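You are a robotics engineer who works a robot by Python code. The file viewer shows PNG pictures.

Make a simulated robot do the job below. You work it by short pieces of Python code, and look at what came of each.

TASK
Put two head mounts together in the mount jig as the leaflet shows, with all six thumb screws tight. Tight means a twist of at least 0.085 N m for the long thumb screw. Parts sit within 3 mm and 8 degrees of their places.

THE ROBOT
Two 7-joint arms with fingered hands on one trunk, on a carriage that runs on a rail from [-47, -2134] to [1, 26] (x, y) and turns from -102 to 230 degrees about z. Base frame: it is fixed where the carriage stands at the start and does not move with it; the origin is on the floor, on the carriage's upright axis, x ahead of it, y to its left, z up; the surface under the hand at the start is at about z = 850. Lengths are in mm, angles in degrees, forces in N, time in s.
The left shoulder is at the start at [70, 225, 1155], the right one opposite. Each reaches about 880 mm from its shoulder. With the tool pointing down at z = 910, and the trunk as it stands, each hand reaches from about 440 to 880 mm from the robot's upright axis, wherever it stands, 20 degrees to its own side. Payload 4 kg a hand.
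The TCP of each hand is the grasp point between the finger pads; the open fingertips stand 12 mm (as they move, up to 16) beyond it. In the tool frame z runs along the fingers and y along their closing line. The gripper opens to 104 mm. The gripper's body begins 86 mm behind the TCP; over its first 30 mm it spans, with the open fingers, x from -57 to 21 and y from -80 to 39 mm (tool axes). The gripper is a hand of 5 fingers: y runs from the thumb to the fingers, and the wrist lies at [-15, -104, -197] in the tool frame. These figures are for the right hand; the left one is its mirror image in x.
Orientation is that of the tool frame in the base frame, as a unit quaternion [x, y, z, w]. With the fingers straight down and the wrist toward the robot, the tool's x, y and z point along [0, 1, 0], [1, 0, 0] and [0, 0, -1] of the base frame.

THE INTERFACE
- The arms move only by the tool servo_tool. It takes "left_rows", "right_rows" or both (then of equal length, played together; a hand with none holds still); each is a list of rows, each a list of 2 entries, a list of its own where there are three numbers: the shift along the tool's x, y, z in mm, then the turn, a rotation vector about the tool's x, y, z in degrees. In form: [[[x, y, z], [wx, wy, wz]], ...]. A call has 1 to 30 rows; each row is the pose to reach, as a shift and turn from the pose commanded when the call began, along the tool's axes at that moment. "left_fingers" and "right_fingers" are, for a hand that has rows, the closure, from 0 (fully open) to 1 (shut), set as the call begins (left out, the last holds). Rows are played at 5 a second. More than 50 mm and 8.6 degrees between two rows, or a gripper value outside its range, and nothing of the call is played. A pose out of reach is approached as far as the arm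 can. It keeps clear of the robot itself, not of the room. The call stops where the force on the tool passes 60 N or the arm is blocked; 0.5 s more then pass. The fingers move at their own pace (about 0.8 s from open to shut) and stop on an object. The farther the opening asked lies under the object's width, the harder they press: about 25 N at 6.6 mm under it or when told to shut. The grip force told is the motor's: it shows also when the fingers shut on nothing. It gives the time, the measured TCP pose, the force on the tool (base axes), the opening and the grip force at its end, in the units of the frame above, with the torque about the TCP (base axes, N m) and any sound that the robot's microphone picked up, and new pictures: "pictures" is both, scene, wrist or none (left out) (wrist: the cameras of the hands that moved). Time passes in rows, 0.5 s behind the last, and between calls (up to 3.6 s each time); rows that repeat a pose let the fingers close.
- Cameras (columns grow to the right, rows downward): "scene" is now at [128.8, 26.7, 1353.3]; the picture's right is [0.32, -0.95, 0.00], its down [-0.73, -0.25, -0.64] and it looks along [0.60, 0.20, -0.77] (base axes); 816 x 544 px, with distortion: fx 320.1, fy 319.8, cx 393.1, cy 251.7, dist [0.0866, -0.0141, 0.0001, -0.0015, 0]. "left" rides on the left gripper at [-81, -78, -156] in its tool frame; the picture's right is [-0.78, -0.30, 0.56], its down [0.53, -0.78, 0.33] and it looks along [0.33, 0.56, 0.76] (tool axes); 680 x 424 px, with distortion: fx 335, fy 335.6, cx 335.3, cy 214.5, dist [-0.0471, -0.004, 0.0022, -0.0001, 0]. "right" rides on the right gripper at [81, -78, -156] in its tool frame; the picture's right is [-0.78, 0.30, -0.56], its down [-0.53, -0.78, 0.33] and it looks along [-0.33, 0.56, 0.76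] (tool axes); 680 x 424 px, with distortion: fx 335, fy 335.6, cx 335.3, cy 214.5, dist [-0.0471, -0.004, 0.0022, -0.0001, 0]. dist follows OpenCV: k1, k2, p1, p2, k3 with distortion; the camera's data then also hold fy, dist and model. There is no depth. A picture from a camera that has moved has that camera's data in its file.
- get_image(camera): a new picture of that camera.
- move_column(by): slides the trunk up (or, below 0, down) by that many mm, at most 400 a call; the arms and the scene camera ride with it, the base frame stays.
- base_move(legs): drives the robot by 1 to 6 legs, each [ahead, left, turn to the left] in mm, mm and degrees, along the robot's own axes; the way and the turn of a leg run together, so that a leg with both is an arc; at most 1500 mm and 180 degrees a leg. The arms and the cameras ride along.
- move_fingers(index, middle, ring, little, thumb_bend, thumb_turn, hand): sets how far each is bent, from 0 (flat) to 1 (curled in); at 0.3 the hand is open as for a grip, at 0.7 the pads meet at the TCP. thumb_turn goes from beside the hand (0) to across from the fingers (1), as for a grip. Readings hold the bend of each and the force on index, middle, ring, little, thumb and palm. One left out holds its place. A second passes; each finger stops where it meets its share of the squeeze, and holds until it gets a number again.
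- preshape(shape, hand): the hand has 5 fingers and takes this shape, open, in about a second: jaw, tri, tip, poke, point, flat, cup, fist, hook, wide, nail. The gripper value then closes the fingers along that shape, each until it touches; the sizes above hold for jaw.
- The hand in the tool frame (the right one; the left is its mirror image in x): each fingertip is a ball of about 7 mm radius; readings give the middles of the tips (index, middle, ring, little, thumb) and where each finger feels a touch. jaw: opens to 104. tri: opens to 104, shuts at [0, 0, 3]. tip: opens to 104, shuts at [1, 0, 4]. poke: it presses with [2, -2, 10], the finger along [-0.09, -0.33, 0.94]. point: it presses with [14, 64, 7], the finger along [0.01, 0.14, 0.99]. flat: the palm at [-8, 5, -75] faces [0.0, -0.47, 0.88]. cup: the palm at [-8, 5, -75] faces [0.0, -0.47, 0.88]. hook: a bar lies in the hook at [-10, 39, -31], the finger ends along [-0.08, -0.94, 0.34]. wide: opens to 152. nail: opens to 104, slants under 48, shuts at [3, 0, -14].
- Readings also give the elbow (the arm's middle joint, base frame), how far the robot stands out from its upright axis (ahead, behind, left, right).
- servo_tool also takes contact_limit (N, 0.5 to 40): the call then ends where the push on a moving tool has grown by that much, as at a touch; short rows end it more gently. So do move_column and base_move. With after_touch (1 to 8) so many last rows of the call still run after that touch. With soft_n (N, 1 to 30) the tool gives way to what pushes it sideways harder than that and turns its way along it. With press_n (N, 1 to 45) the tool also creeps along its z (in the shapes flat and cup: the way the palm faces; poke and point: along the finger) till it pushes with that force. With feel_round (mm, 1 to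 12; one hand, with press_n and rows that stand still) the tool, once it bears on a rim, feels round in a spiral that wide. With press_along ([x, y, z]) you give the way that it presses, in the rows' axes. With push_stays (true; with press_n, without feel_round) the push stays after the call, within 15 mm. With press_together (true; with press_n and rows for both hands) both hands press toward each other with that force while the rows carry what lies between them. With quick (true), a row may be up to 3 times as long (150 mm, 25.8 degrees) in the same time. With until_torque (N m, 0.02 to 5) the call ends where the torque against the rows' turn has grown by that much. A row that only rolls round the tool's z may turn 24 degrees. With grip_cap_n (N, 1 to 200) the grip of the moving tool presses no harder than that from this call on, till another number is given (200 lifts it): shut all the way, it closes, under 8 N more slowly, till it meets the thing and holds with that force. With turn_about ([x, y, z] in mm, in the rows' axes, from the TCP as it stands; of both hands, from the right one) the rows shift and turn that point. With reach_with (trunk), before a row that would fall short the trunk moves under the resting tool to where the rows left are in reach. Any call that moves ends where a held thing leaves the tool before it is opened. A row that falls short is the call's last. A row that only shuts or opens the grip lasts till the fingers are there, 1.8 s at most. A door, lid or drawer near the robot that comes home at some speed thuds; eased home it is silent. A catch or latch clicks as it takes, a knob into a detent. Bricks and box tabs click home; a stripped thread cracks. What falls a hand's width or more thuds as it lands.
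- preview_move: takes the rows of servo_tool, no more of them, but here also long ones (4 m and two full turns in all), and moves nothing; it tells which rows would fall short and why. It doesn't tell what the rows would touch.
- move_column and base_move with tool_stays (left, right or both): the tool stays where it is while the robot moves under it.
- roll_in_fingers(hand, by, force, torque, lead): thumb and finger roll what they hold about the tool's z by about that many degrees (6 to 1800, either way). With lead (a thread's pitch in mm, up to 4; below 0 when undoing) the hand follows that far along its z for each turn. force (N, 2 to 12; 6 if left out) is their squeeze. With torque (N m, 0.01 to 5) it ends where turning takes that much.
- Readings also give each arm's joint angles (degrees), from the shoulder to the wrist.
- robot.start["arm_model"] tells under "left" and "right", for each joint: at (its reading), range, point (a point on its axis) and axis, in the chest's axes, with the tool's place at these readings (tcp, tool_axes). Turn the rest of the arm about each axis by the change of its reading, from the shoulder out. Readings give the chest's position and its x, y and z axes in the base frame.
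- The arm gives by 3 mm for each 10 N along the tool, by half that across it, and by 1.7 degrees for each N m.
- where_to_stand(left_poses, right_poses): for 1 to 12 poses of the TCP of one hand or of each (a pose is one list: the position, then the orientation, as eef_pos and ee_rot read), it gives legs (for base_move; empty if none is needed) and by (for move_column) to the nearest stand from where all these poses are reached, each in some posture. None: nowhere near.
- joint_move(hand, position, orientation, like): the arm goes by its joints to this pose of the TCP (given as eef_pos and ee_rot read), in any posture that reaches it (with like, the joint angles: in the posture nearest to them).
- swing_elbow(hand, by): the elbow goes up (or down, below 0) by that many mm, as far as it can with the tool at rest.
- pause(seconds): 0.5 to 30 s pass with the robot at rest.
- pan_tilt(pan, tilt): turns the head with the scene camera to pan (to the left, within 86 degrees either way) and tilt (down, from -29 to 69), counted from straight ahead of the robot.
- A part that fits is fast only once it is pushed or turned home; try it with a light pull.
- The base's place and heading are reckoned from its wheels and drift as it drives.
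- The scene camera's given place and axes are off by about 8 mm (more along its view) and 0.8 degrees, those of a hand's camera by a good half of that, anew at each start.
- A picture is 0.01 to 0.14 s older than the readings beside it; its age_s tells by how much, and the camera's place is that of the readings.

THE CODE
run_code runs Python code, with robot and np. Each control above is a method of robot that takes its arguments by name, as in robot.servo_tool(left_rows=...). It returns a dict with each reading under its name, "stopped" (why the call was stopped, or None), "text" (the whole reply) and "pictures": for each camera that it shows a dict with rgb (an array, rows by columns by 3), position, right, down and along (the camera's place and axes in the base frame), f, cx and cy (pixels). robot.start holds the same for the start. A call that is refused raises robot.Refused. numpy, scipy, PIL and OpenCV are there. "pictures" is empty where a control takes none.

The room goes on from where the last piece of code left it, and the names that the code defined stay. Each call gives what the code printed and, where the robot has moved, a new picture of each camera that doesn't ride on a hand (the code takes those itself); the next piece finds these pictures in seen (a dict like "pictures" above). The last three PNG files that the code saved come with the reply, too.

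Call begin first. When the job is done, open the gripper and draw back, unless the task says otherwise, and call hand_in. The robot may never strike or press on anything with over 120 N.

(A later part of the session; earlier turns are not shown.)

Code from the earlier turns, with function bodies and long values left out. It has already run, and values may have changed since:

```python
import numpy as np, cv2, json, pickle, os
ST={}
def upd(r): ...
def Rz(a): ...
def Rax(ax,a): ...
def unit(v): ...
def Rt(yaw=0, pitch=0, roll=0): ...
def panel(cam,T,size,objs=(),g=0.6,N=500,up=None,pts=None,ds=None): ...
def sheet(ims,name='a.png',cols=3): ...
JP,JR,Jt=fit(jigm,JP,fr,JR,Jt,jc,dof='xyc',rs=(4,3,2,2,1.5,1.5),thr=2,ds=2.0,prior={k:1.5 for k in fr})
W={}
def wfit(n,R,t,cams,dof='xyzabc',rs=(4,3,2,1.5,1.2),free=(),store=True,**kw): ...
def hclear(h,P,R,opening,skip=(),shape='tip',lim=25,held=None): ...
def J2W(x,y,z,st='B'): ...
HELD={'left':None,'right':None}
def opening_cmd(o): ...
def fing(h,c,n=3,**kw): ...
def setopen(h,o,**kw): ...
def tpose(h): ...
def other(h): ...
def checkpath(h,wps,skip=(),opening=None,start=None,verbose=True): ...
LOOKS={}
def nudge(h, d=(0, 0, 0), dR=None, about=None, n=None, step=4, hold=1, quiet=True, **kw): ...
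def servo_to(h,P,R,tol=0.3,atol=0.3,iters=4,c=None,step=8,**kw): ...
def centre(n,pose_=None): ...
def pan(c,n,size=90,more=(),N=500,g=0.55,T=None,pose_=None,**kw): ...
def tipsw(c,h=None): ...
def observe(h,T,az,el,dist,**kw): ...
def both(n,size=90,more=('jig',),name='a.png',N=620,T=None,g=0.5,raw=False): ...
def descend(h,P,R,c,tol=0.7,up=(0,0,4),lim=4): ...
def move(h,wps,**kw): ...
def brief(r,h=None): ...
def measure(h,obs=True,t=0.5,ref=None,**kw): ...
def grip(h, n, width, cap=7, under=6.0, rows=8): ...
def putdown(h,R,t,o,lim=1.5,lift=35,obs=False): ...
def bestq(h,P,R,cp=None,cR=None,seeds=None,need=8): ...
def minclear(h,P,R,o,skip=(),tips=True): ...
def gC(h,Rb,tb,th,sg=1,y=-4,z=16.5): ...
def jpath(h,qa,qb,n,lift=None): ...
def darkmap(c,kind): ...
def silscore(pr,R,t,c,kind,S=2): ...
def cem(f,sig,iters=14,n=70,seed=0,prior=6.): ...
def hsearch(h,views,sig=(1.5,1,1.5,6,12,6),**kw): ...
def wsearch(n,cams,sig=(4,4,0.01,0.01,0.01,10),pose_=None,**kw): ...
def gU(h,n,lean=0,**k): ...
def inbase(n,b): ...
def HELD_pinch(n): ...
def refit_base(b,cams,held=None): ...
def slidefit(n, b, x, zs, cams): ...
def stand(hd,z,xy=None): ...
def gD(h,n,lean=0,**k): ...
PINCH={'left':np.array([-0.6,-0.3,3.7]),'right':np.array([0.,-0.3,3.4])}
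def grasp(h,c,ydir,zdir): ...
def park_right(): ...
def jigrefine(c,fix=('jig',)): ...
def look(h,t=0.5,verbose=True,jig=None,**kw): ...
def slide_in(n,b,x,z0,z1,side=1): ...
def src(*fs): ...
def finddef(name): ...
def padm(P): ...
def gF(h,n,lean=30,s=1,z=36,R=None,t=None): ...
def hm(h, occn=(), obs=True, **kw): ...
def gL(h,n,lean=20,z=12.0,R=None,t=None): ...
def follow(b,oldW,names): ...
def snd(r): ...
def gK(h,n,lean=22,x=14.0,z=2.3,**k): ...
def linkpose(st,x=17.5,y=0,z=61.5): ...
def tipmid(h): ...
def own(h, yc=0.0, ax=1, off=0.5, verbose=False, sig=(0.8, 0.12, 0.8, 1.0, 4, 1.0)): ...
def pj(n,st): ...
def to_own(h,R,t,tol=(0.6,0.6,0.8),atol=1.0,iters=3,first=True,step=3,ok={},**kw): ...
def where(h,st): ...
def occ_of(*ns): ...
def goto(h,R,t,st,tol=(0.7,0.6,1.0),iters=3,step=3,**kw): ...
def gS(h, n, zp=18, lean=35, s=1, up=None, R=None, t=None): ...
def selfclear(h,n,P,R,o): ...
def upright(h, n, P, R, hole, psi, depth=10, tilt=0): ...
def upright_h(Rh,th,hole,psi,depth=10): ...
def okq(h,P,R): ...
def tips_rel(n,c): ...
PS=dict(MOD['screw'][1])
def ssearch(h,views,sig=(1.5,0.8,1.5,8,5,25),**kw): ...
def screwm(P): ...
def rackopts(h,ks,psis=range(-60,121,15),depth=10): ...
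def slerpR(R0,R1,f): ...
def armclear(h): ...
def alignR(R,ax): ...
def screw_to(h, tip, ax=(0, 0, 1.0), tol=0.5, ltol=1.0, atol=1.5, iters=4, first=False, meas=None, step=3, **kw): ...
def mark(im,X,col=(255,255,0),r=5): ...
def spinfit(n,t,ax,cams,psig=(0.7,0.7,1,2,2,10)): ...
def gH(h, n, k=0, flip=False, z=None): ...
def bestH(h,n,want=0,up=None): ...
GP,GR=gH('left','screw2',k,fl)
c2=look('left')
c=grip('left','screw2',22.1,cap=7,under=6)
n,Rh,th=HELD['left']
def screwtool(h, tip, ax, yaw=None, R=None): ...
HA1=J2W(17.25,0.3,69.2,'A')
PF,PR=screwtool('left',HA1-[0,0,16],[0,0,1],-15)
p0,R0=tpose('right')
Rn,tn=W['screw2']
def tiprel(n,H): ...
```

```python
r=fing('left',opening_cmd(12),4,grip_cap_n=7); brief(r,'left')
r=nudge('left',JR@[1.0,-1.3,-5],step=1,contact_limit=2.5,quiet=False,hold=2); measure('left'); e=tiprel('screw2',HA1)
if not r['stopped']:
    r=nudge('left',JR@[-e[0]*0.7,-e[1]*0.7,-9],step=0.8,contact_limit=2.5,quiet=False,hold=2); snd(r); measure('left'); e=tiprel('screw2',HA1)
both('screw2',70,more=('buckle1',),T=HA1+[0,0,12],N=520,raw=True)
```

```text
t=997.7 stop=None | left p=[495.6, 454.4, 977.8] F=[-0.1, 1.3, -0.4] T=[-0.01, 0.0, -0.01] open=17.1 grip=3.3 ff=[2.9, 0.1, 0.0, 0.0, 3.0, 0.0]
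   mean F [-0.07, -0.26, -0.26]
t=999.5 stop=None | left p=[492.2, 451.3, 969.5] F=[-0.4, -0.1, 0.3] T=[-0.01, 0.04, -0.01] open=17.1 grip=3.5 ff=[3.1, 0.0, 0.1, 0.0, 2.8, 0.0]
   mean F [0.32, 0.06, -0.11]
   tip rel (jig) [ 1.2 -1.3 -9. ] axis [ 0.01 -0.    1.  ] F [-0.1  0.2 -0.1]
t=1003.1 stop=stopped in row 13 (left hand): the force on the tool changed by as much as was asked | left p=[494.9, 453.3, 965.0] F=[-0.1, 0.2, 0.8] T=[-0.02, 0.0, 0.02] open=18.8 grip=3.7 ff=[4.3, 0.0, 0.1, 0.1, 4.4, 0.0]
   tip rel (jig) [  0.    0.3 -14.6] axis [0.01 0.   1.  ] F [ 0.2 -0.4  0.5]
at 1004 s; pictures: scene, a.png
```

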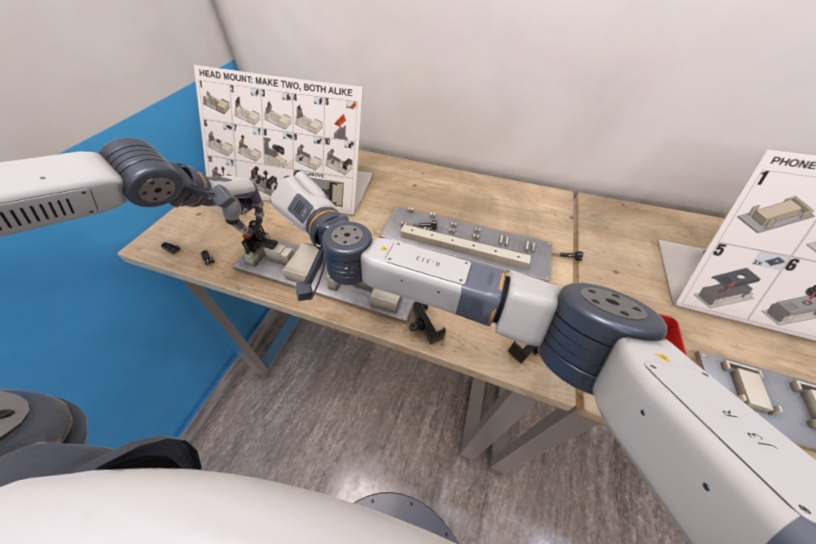

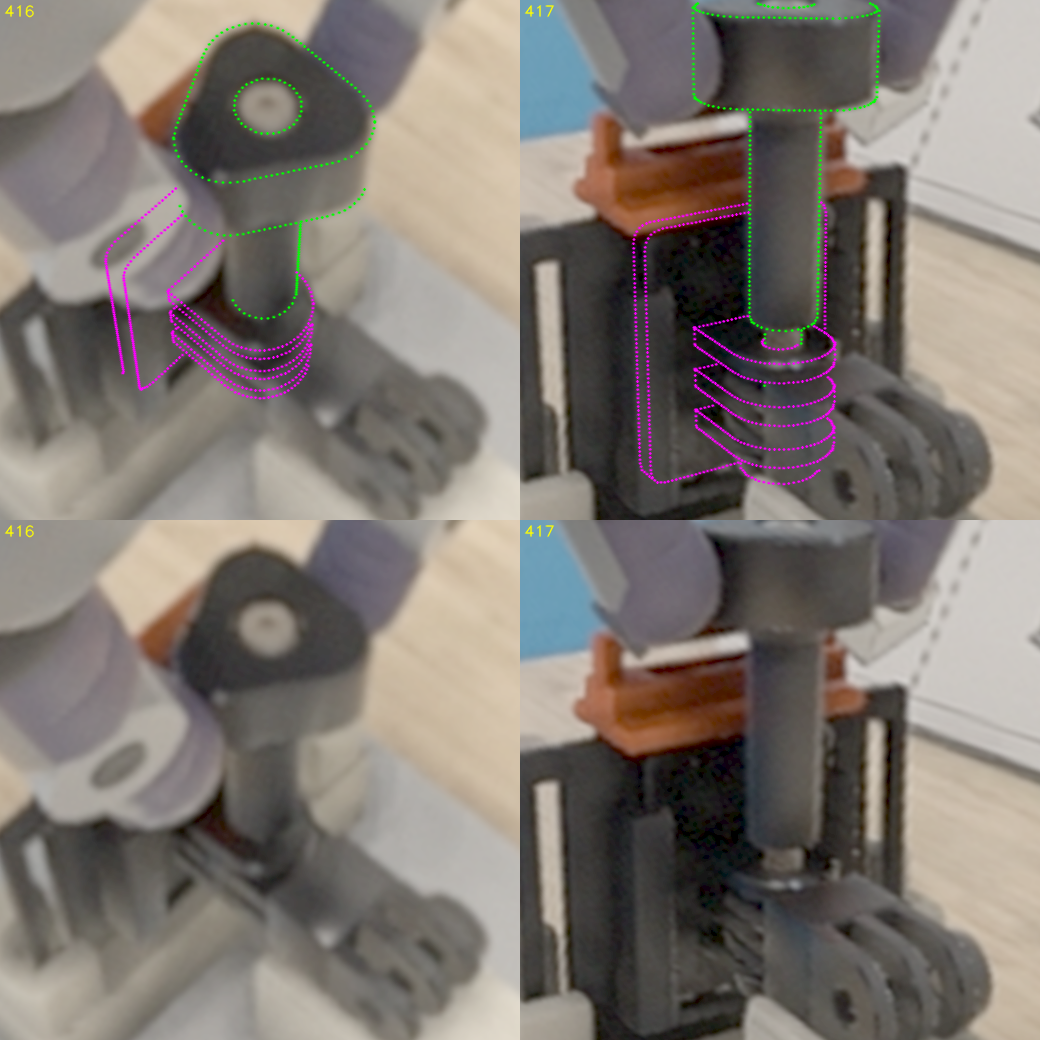

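```python
r=upd(robot.roll_in_fingers(hand='left',by=360,force=6,torque=0.11,lead=0.8))
print('\n'.join(l for l in r['text'].split('\n') if not l.startswith(('right_','chest','robot x','stands','head pan','trunk'))))
HELD['left']=None
cl=look('left'); cr=look('right',0)
spinfit('screw2',W['screw2'][1],[0,0,1],[cl,cr]); print('gap',(JR.T@(W['screw2'][1]-HA1)).round(2))
measure.c,measure.co=cl,cr
both('screw2',70,more=(),T=HA1+[0,0,18],N=520,raw=True)
```

```text
time: 1026.1
left_eef_pos: [494.9, 453.7, 964.5]
left_ee_rot: [0.723, 0.691, 0.003, 0.016]
left_wrist_force: [0.6, 0.5, 0.2]
left_wrist_torque: [0.02, 0.04, 0.01]
left_opening: 26.8
left_grip_force: 0.1
left_shape: tip
left_bend: [0.58, 0.93, 0.95, 0.96, 0.59, 1.0]
left_finger forces: [0.0, 0.0, 0.0, 0.1, 0.0, 0.0]
left_fingertips: [[-0.1, 21.1, 3.9], [8.2, -3.2, -46.6], [25.5, -5.8, -55.1], [36.4, -6.6, -62.2], [-0.5, -22.1, 3.2]]
left_joint angles: [43.1, 90.1, -59.0, 109.6, 68.5, -38.7, 27.1]
left_elbow: [88.0, 564.9, 1242.9]
fingers rolled: 361.0
strokes: 11
loc 418 left n 565 d [-0.09 -0.04 -0.45  0.    0.03  0.02] sd 0.12 tcp [494.36 453.13 963.97]
loc 419 right n 139 d [ 0.45  0.21  0.27 -0.01  0.11 -0.04] sd 0.31 tcp [ 538.62  349.49 1032.74]
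screw2 score 0.24 shoulder [495.63 452.53 921.97] axis [-0.02 -0.01  1.  ] lobe az 38.3
gap [0.54 0.19 2.23]
at 1027 s; pictures: scene, a.png
```

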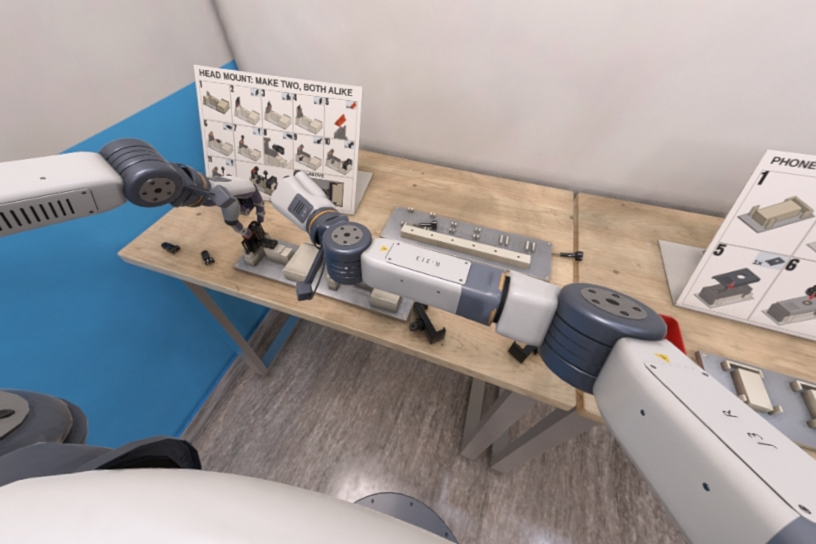

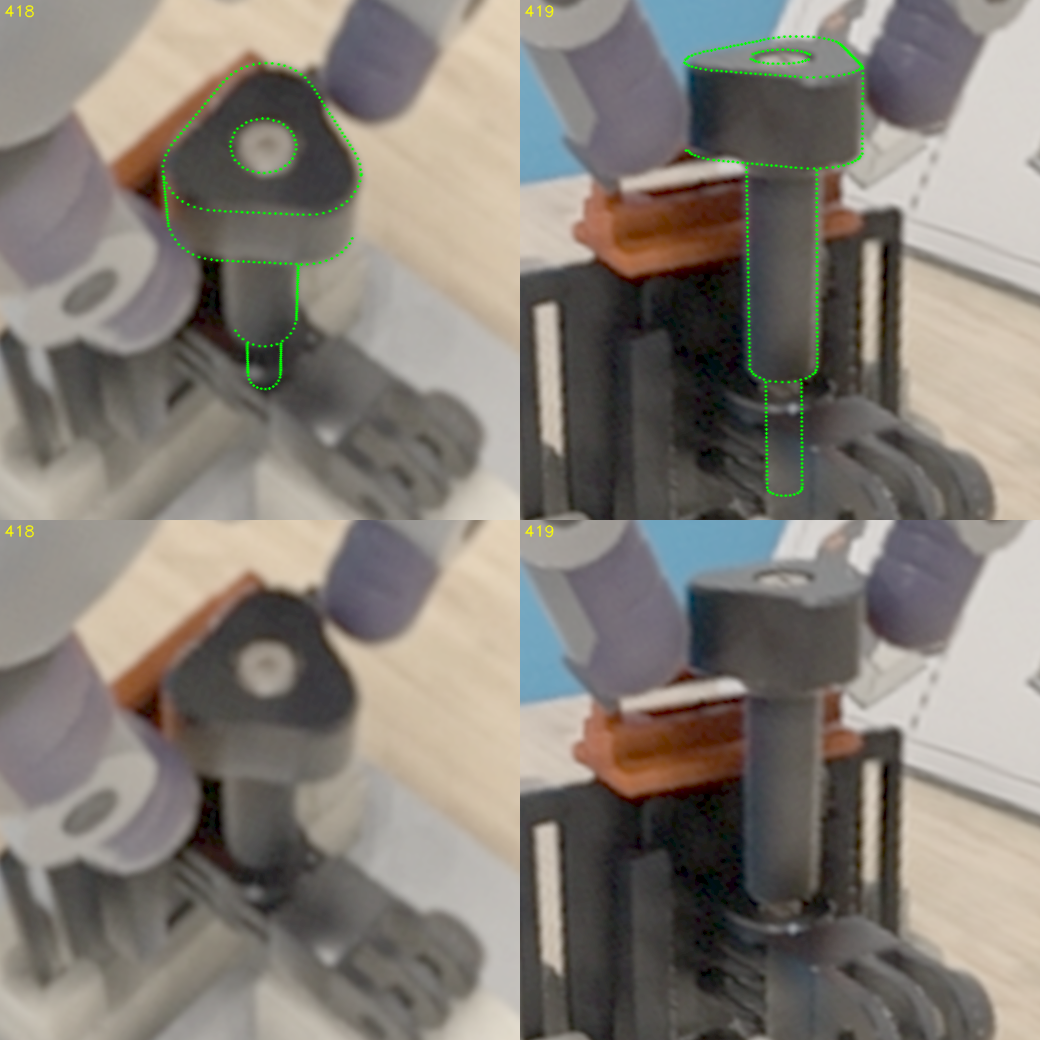

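```python
def roll(h,by,force=6,torque=0.12,lead=0.8):
    kw=dict(hand=h,by=by,force=force,torque=torque)
    if lead: kw['lead']=lead
    r=upd(robot.roll_in_fingers(**kw)); HELD[h]=None
    skip=(other(h)+'_','chest','robot x','stands','head pan','trunk',h+'_bend',h+'_shape',h+'_elbow',h+'_ee_rot',h+'_fingertips',h+'_grip')
    print(' | '.join(l for l in r['text'].split('\n') if not l.startswith(skip))); return r
def gap(n,H,ax=(0,0,1.),obs=True,h='left'):
    cl=look(h,verbose=False); cr=look(other(h),0,verbose=False) if obs else None; cs=[c for c in (cl,cr) if c]
    spinfit(n,W[n][1],ax,cs); print('   gap (jig axes)',(JR.T@(W[n][1]-H)).round(2)); measure.c,measure.co=cl,cr
r=roll('left',720)
W['screw2']=(W['screw2'][0],W['screw2'][1]-[0,0,1.5]); gap('screw2',HA1)
both('screw2',70,more=(),T=HA1+[0,0,18],N=520,raw=True)
```

```text
time: 1066.9 | left_eef_pos: [494.0, 453.7, 962.0] | left_wrist_force: [0.0, -0.1, -0.3] | left_mean force: [0.14, -0.04, 0.12] | left_wrist_torque: [-0.02, 0.0, 0.01] | left_opening: 28.9 | left_finger forces: [0.0, 0.0, 0.0, 0.1, 0.1, 0.0] | left_joint angles: [43.0, 90.0, -59.1, 109.5, 68.3, -38.5, 27.2] | fingers rolled: 719.0 | strokes: 19
screw2 score 0.22 shoulder [495.29 452.68 919.81] axis [-0.01  0.01  1.  ] lobe az 83.2
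   gap (jig axes) [ 0.4  -0.16  0.06]
at 1067 s; pictures: scene, a.png
```

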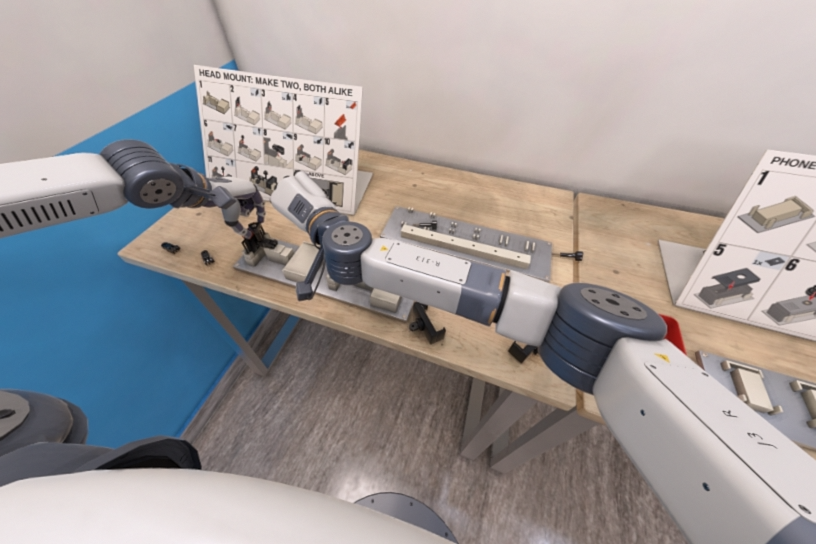

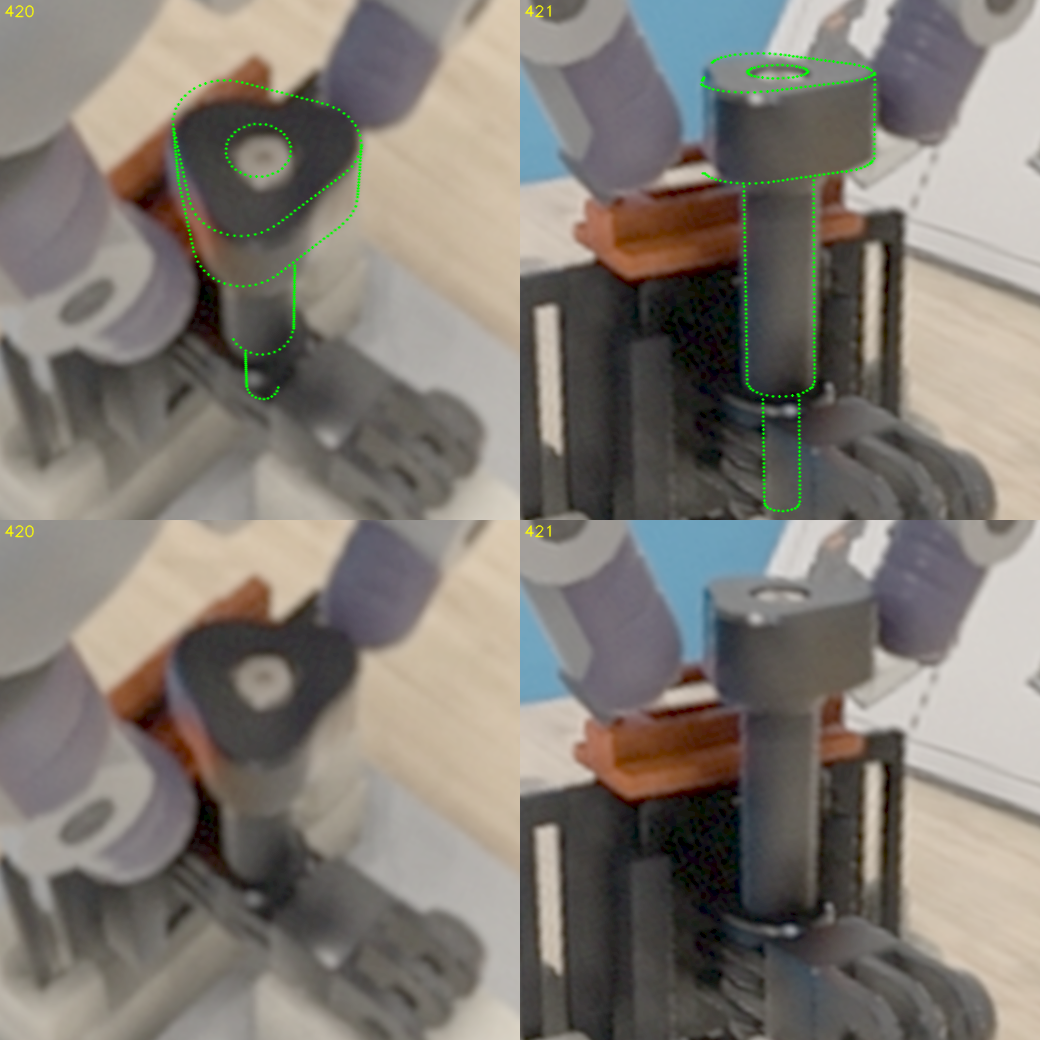

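```python
nudge('left',[0,0,1.2],step=1)
r=roll('left',400)
gap('screw2',HA1)
both('screw2',90,more=(),T=HA1+[0,0,12],N=520,raw=True)
```

```text
time: 1120.5 | left_eef_pos: [495.6, 458.3, 962.5] | left_wrist_force: [0.2, 0.2, 0.3] | left_wrist_torque: [0.0, 0.01, 0.01] | left_opening: 39.3 | left_finger forces: [0.1, 0.0, 0.1, 0.0, 0.1, 0.0] | left_joint angles: [42.0, 82.6, -54.4, 115.4, 42.7, -69.0, 79.2] | heard: pop | fingers rolled: 393.0 | strokes: 10 | stopped: the twist at the wrist rose to the torque asked for
screw2 score 0.15 shoulder [495.45 452.53 919.66] axis [-0.01 -0.01  1.  ] lobe az 69.3
   gap (jig axes) [ 0.55  0.01 -0.09]
at 1121 s; pictures: scene, a.png
```

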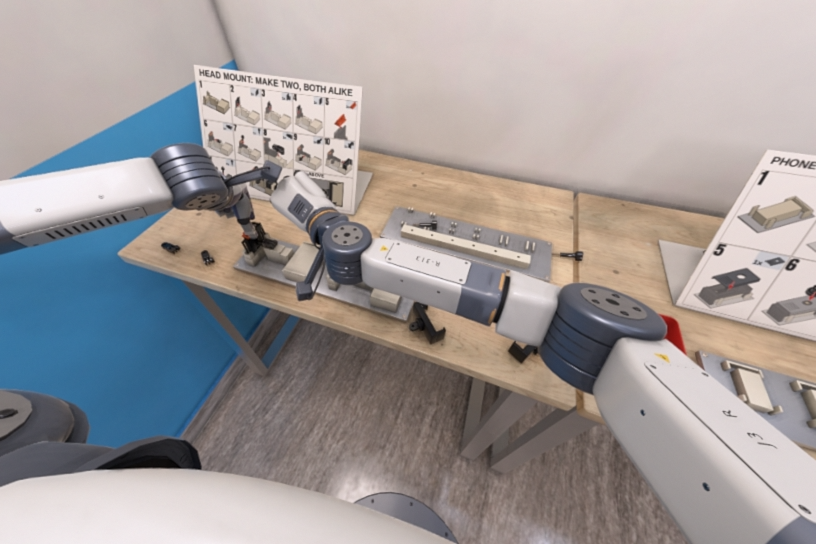

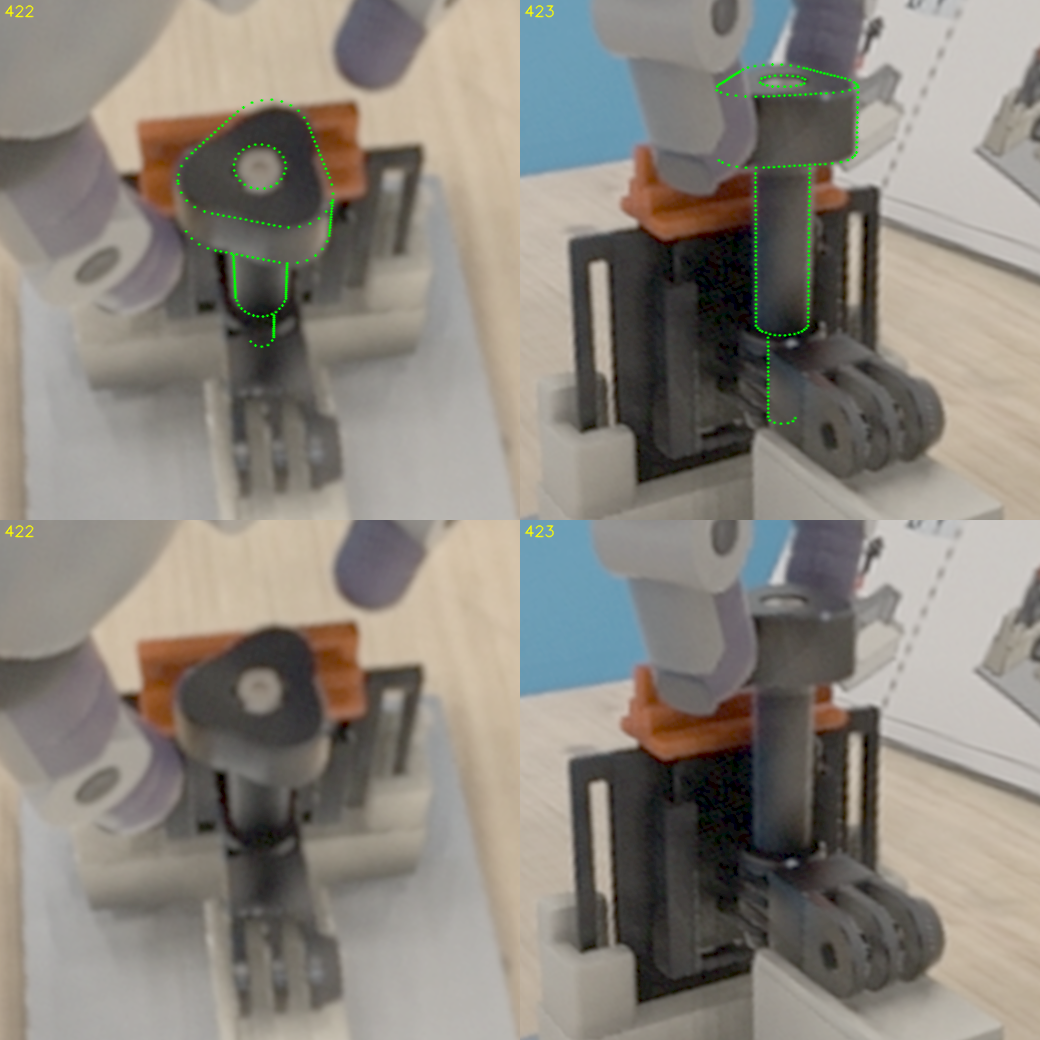

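```python
p0,R0=tpose('left'); print('yaw',np.degrees(np.arctan2(R0[1,1],R0[0,1])).round(1))
print(hclear('left',p0,R0,39,skip=('screw2',))[:4])
nudge('left',[0,0,30],step=6)
cl=look('left'); cr=look('right',0)
oldW=W['base1']
wfit('base1',*W['base1'],[cl,cr],rs=(2.5,2,1.5,1.2),psig=[0.6,0.6,0.5,0.7,1.5,0.7],occ=occ_of('pad1','buckle1','latch2','screw2','link3','jig')); pj('base1','A')
wfit('latch2',*W['latch2'],[cl,cr],rs=(3,2,1.5,1.2),psig=[1,1,1,2,2,2],occ=occ_of('screw2')); inbase('latch2','base1')
wfit('link3',*W['link3'],[cl,cr],rs=(2.5,1.5,1.2),psig=[1,1,0.5,1,1,2],occ=occ_of('buckle1','screw2')); pj('link3','A')
T=J2W(10,0,82,'A')
sheet([pan(cl,'latch2',90,more=('base1','link3'),T=T,N=520),pan(cr,'latch2',80,more=('base1','link3'),T=T,N=520),panel(LOOKS[405],J2W(0,0,88,'A'),50,g=0.55,N=520),panel(cr,J2W(0,0,88,'A'),50,g=0.55,N=520)],'a.png',2)
```

```text
yaw 37.0
[(1.5, 'index', 'latch2'), (12.3, 'index', 'base1'), (16.6, 'index', 'pad1'), (18.2, 'index2', 'latch2')]
loc 424 left n 479 d [ 0.62  0.61 -0.45 -0.04  0.01 -0.  ] sd 0.13 tcp [495.74 458.45 993.32]
loc 425 right n 140 d [ 0.43  0.16  0.34 -0.02  0.11 -0.04] sd 0.3 tcp [ 538.64  349.55 1032.74]
base1 fit n=742 good=0.29 rms=0.15 t=[496.08 470.04 886.2 ] eul=[  0.2   0.1 -91.6] sd=[0.16 0.23 0.16 0.34 0.27 0.22]
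   base1 in jig [ 0.28  0.56 35.65] [ 0.2  0.1 -0.3]
latch2 fit n=281 good=0.30 rms=0.17 t=[496.51 469.9  937.14] eul=[  0.3   2.6 -91.9] sd=[0.2  0.22 0.2  1.09 0.72 0.88]
   latch2 in base1: [ 0.05  0.56 50.94] [ 0.1  2.6 -0.3] pinch None
link3 fit n=340 good=0.23 rms=0.21 t=[495.41 452.61 912.2 ] eul=[  0.3  -0.3 -92.2] sd=[0.28 0.22 0.3  0.69 0.78 0.57]
   link3 in jig [17.72  0.27 61.65] [ 0.3 -0.4 -0.9]
at 1123 s; pictures: scene, a.png
```

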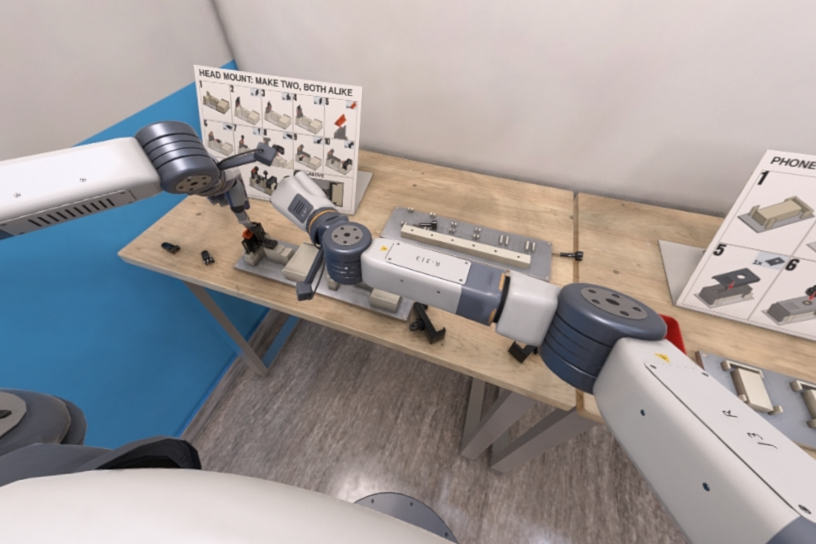

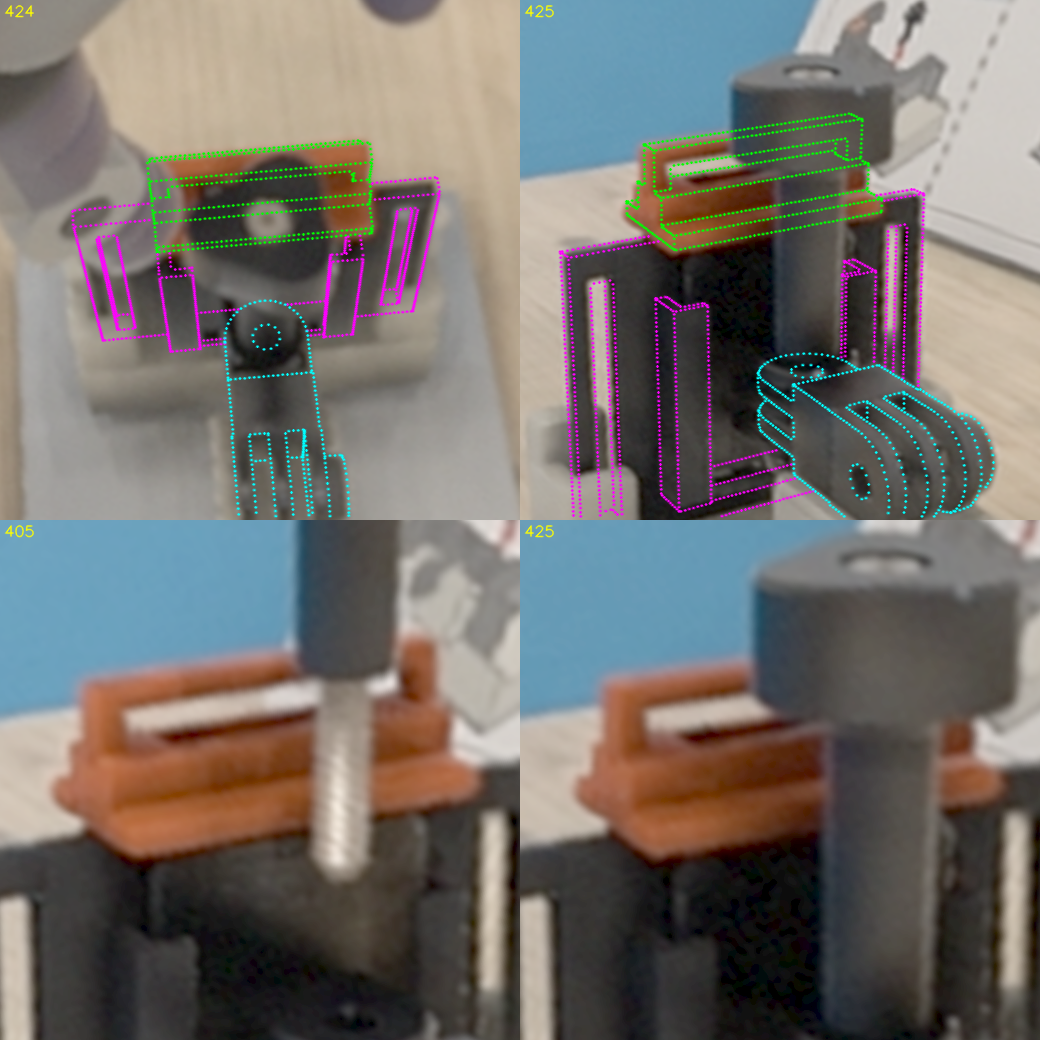

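```python
def presslatch(b,ln,lim=6):
    Rl,tl=W[ln]; GP,GR=grasp('left',tl+Rl@[-1.2,0,13.8+9.5+3],Rl[:,1],[0,0,-1])
    p0,R0=tpose('left'); setopen('left',8)
    print(hclear('left',GP-[0,0,3],GR,8,skip=(ln,))[:3])
    move('left',[(GP+[0,0,max(p0[2]-GP[2],22)],GR)],step=8,astep=6)
    c=look('left',verbose=False); c=servo_to('left',GP+[0,0,8],GR,tol=0.8,atol=1,c=c,contact_limit=3)
    c=servo_to('left',GP,GR,tol=0.8,atol=1,c=c,contact_limit=3,step=3)
    r=nudge('left',[0,0,-9],step=0.6,contact_limit=lim,quiet=False,hold=2); snd(r); print(ST['left_touch'])
    return r
r=presslatch('base1','latch2')
cr=look('right',0.5,verbose=False); print(ST['left_mean force'])
sheet([panel(cr,J2W(0,0,95,'A'),60,g=0.55,N=520)],'a.png',1)
```

```text
[(2.3, 'index', 'screw2'), (3.3, 'thumb', 'screw2'), (9.5, 'thumb', 'base1')]
  path: near [] margin 28 q [42, 91, -52, 108, 74, -44, 23] 
   servo 426 n 700 err [  0.27   0.32 -17.63] 0.46
   servo 427 n 689 err [0.45 0.44 1.16] 0.25
   servo 428 n 695 err [ 0.83 -0.56 -0.07] 0.25
   servo 429 n 685 err [-0.35  1.14 -0.91] 0.55
   servo end 430 [-0.2   0.21 -0.94] 0.41
   servo 430 n 701 err [-0.2   0.21 -8.94] 0.41
   servo 431 n 677 err [-0.02 -1.14  0.17] 0.23
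   servo 432 n 680 err [-0.41 -0.14  0.09] 0.32
t=1139.1 stop=stopped in row 17 (left hand): the force on the tool changed by as much as was asked | left p=[497.9, 468.6, 962.4] F=[1.1, 0.9, 2.9] T=[-0.01, -0.02, -0.01] open=9.0 grip=0.0 ff=[0.1, 0.0, 0.1, 0.1, 1.6, 0.0]
   heard: snap
   mean F [0.32, -0.38, 7.26]
   SOUND ['heard: snap']
[None, None, None, None, [-0.1, -15.6, 11.3]]
[0.57, -0.02, 2.06]
at 1140 s; pictures: scene, a.png
```

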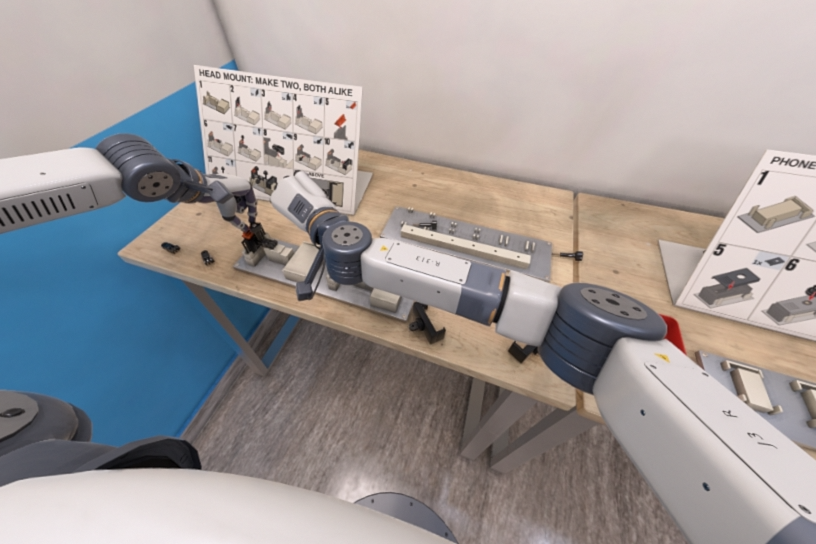

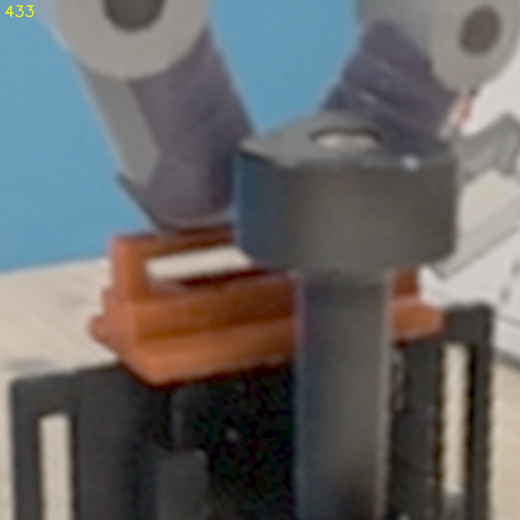

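```python
def meanT(h,k=12):
    T=[];F=[]
    for i in range(k):
        r=upd(robot.pause(seconds=0.5)); T.append(r[h+'_wrist_torque']); F.append(r[h+'_wrist_force'])
    return np.mean(T,0),np.mean(F,0),np.std(T,0)/np.sqrt(k)
nudge('left',[0,0,22],step=5)
setopen('left',31)
Rs,ts=W['screw2']; W['screw2']=(Rs,J2W(17.75,0.3,69.15,'A'))
def headpose(h,n,R,z=39.5):
    Rs,ts=W[n]; return ts+Rs[:,2]*z-R@PINCH[h],R
GP,GR=headpose('left','screw2',Rt(-1.3+15),40)
print(hclear('left',GP,GR,31,skip=('screw2',))[:2],hclear('left',*headpose('left','screw2',Rt(-1.3-20),40),22,skip=('screw2',))[:2])
move('left',[(GP+[0,0,22],GR)],step=6,astep=5)
c=look('left',verbose=False); c=servo_to('left',GP+[0,0,16],GR,tol=0.8,atol=1,c=c,iters=2)
c=descend('left',GP,GR,c,tol=0.7)
T0,F0,s0=meanT('left'); print('free',T0.round(3),F0.round(2),s0.round(3))
r=fing('left',opening_cmd(13),8,grip_cap_n=14); brief(r,'left'); print(ST['left_touch'],ST['left_fingertips'][0],ST['left_fingertips'][4]); snd(r)
T1,F1,s1=meanT('left'); print('gripped',T1.round(3),F1.round(2))
cl=look('left',verbose=False); cr=look('right',0,verbose=False)
sheet([panel(cl,centre('screw2')+[0,0,15],70,g=0.55,N=520),panel(cr,centre('screw2')+[0,0,15],70,g=0.55,N=520)],'a.png',2)
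```

```text
[(5.7, 'index', 'latch2'), (15.3, 'index', 'base1')] [(3.8, 'thumb', 'latch2'), (13.0, 'thumb', 'base1')]
  path: near [] margin 30 q [41, 88, -51, 114, 56, -55, 51] 
   servo 434 n 359 err [-0.37  0.   -5.12] 0.32
   servo 435 n 352 err [ 0.72  0.2  -0.49] 0.24
   servo end 436 [-0.41 -0.08  0.5 ] 0.3
   servo 437 n 339 err [ 0.84 -0.16 -4.93] 0.21
   servo 438 n 316 err [-0.48  0.44  0.23] 0.21
free [-0.01  0.01  0.01] [ 0.08 -0.06  0.02] [0.   0.01 0.  ]
t=1157.5 stop=None | left p=[496.0, 453.2, 962.9] F=[-0.7, 0.1, -0.2] T=[0.01, 0.0, 0.01] open=18.0 grip=12.0 ff=[9.8, 0.1, 0.1, 0.1, 9.6, 0.0]
   mean F [-0.04, -0.1, 0.38]
[[1.3, 10.7, 3.5], None, None, None, [1.4, -11.6, 1.9]] [-0.3, 14.9, 3.4] [-1.0, -15.5, 3.2]
gripped [ 0.   -0.01  0.01] [-0.16 -0.04  0.23]
at 1164 s; pictures: scene, a.png
```

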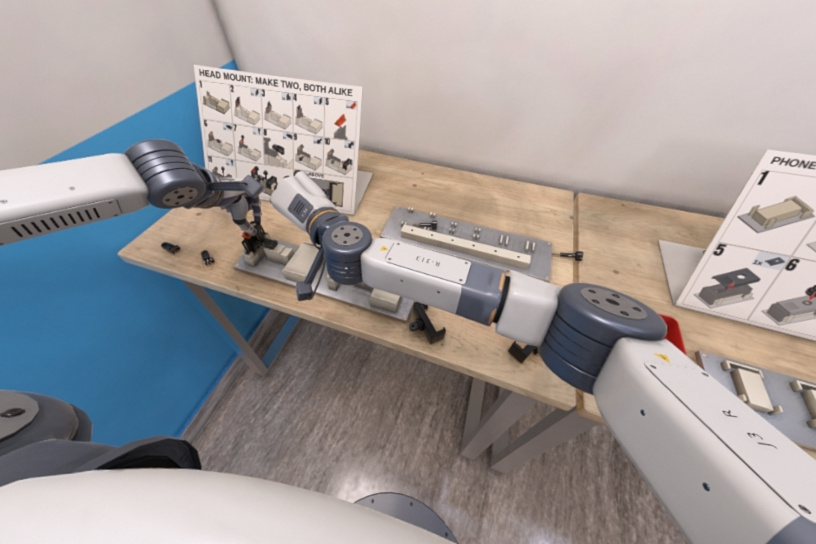

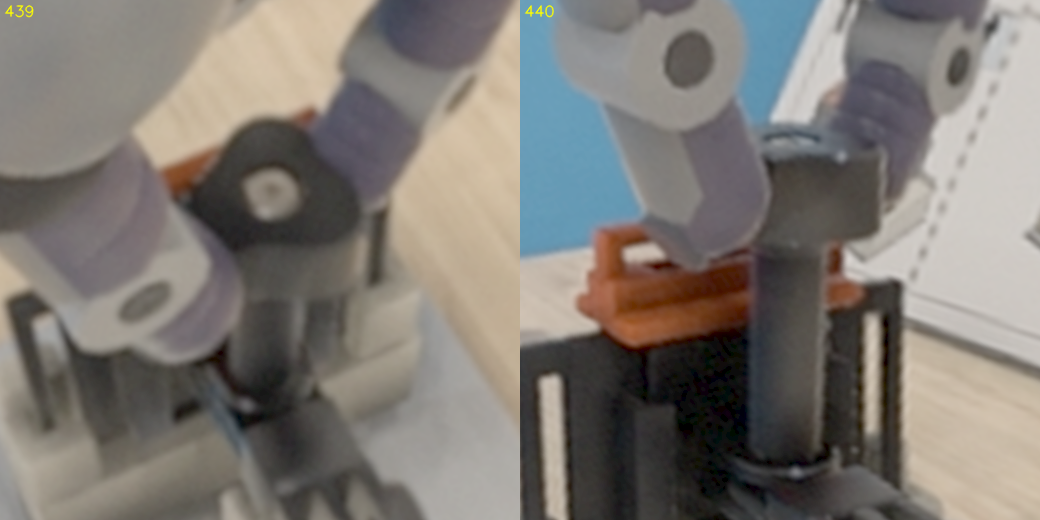

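```python
np.set_printoptions(precision=3,suppress=True)
def twist(h,n,total=33,step=3,goal=0.115,k=8,T0=None):
    Rs,ts=W[n]; ax=Rs[:,2]; done=0; T0=np.zeros(3) if T0 is None else T0; tq=0
    while done<total-1e-6:
        s=min(step if tq<goal*0.7 else step/2,total-done); c=look(h,0,verbose=False); p0,_=tpose(h)
        r=nudge(h,[0,0,0],Rax(ax,-s),about=ts+(p0-c['tp']),n=2,hold=1); snd(r); done+=s
        T,F,sd=meanT(h,k if tq>0.04 else 4); tq=(T-T0)@ax-np.cross(ts-c['tp'],F)@ax
        print('   turned %.1f torque %.3f F %s ff %s'%(done,tq,F.round(1),[ST[h+'_finger forces'][i] for i in (0,4)]))
        if tq>=goal: break
    return done,tq
d,tq=twist('left','screw2')
cl2=look('left',verbose=False); cr2=look('right',0,verbose=False)
T=centre('screw2')+[0,0,15]
sheet([panel(cl,T,70,g=0.55,N=460),panel(cr,T,70,g=0.55,N=460),panel(cl2,T,70,g=0.55,N=460),panel(cr2,T,70,g=0.55,N=460)],'a.png',2)
```

```text
turned 3.0 torque -0.022 F [ 0.2  0.  -0.2] ff [12.7, 12.5]
   turned 6.0 torque 0.417 F [-0.2  0.6 -0. ] ff [12.0, 12.2]
at 1170 s; pictures: scene, a.png
```

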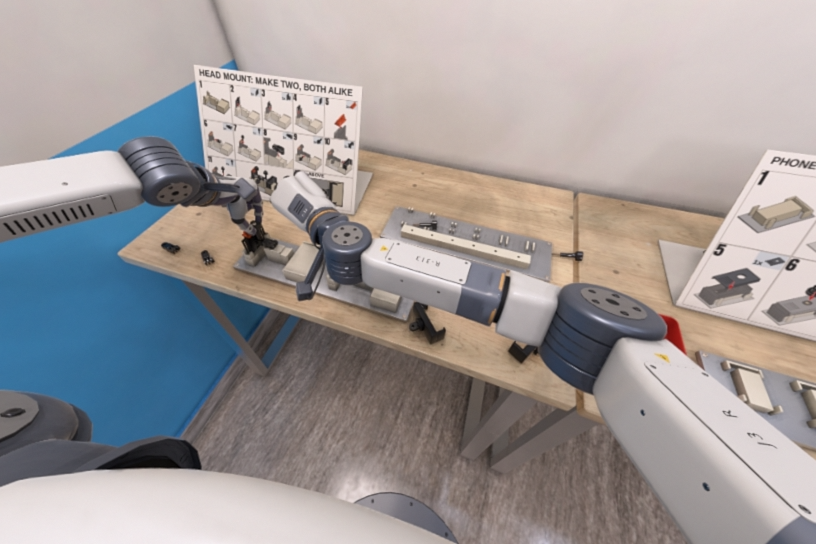

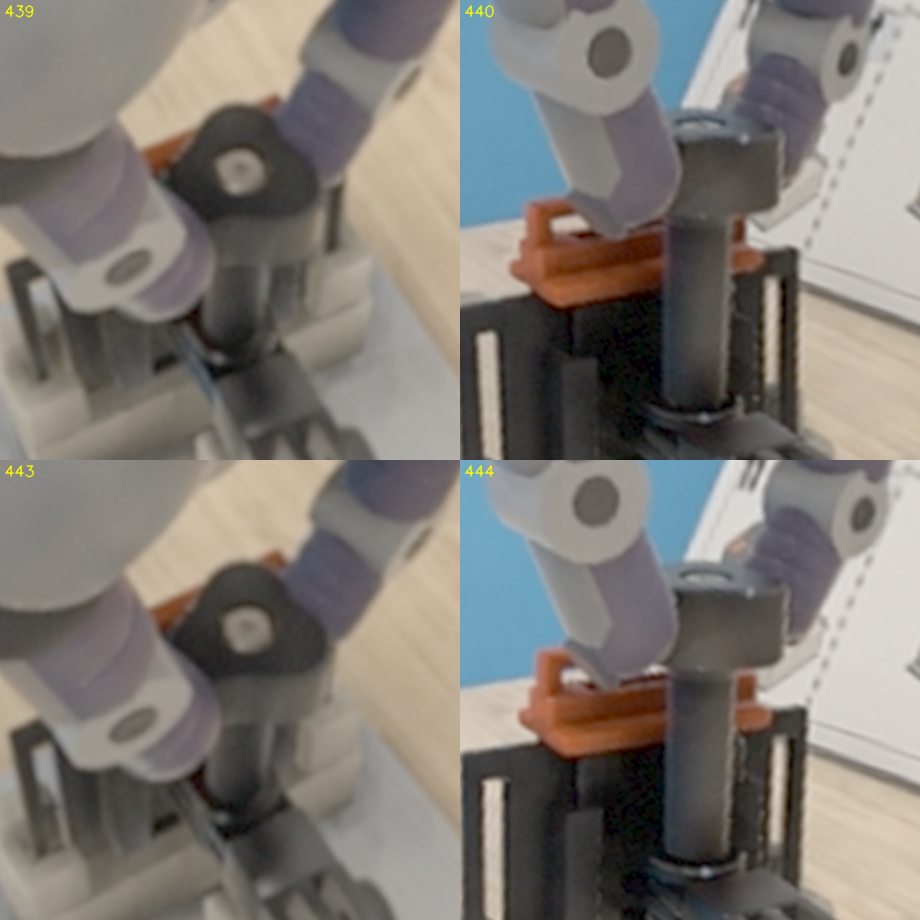

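```python
def tq_now(h,n,k=8,T0=None):
    Rs,ts=W[n]; ax=Rs[:,2]; p0,_=tpose(h); T,F,sd=meanT(h,k); T0=np.zeros(3) if T0 is None else T0
    return (T-T0)@ax-np.cross((ts-p0)/1000,F)@ax,F
def twist(h,n,total=33,step=3,goal=0.115,k=8,T0=None,tq=0):
    Rs,ts=W[n]; ax=Rs[:,2]; done=0
    while done<total-1e-6:
        s=min(step if tq<goal*0.7 else step/2,total-done); c=look(h,0,verbose=False); p0,_=tpose(h)
        r=nudge(h,[0,0,0],Rax(ax,-s),about=ts+(p0-c['tp']),n=2,hold=1); snd(r); done+=s
        tq,F=tq_now(h,n,k if tq>0.04 else 4,T0)
        print('   turned %.1f torque %.3f F %s ff %s tcp %s'%(done,tq,F.round(1),[ST[h+'_finger forces'][i] for i in (0,4)],ST[h+'_eef_pos']))
        if tq>=goal: break
    return done,tq
tq,F=tq_now('left','screw2',10); print(tq,F,ST['left_eef_pos'])
nudge('left',[0,0,-1],step=1)
if tq<0.115: d,tq=twist('left','screw2',total=27,tq=tq)
cl2=look('left',verbose=False); cr2=look('right',0,verbose=False)
T=centre('screw2')+[0,0,15]
sheet([panel(cl,T,70,g=0.55,N=460),panel(cr,T,70,g=0.55,N=460),panel(cl2,T,70,g=0.55,N=460),panel(cr2,T,70,g=0.55,N=460)],'a.png',2)
```

```text
0.07190888075698357 [-0.18  0.18  0.05] [495.7, 451.5, 963.4]
   turned 3.0 torque 0.085 F [-0.9 -0.1  0.2] ff [11.5, 12.9] tcp [497.5, 451.9, 963.6]
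   turned 4.5 torque 0.120 F [-1.4 -0.6  0.2] ff [12.0, 14.4] tcp [497.7, 452.3, 963.6]
at 1186 s; pictures: scene, a.png
```

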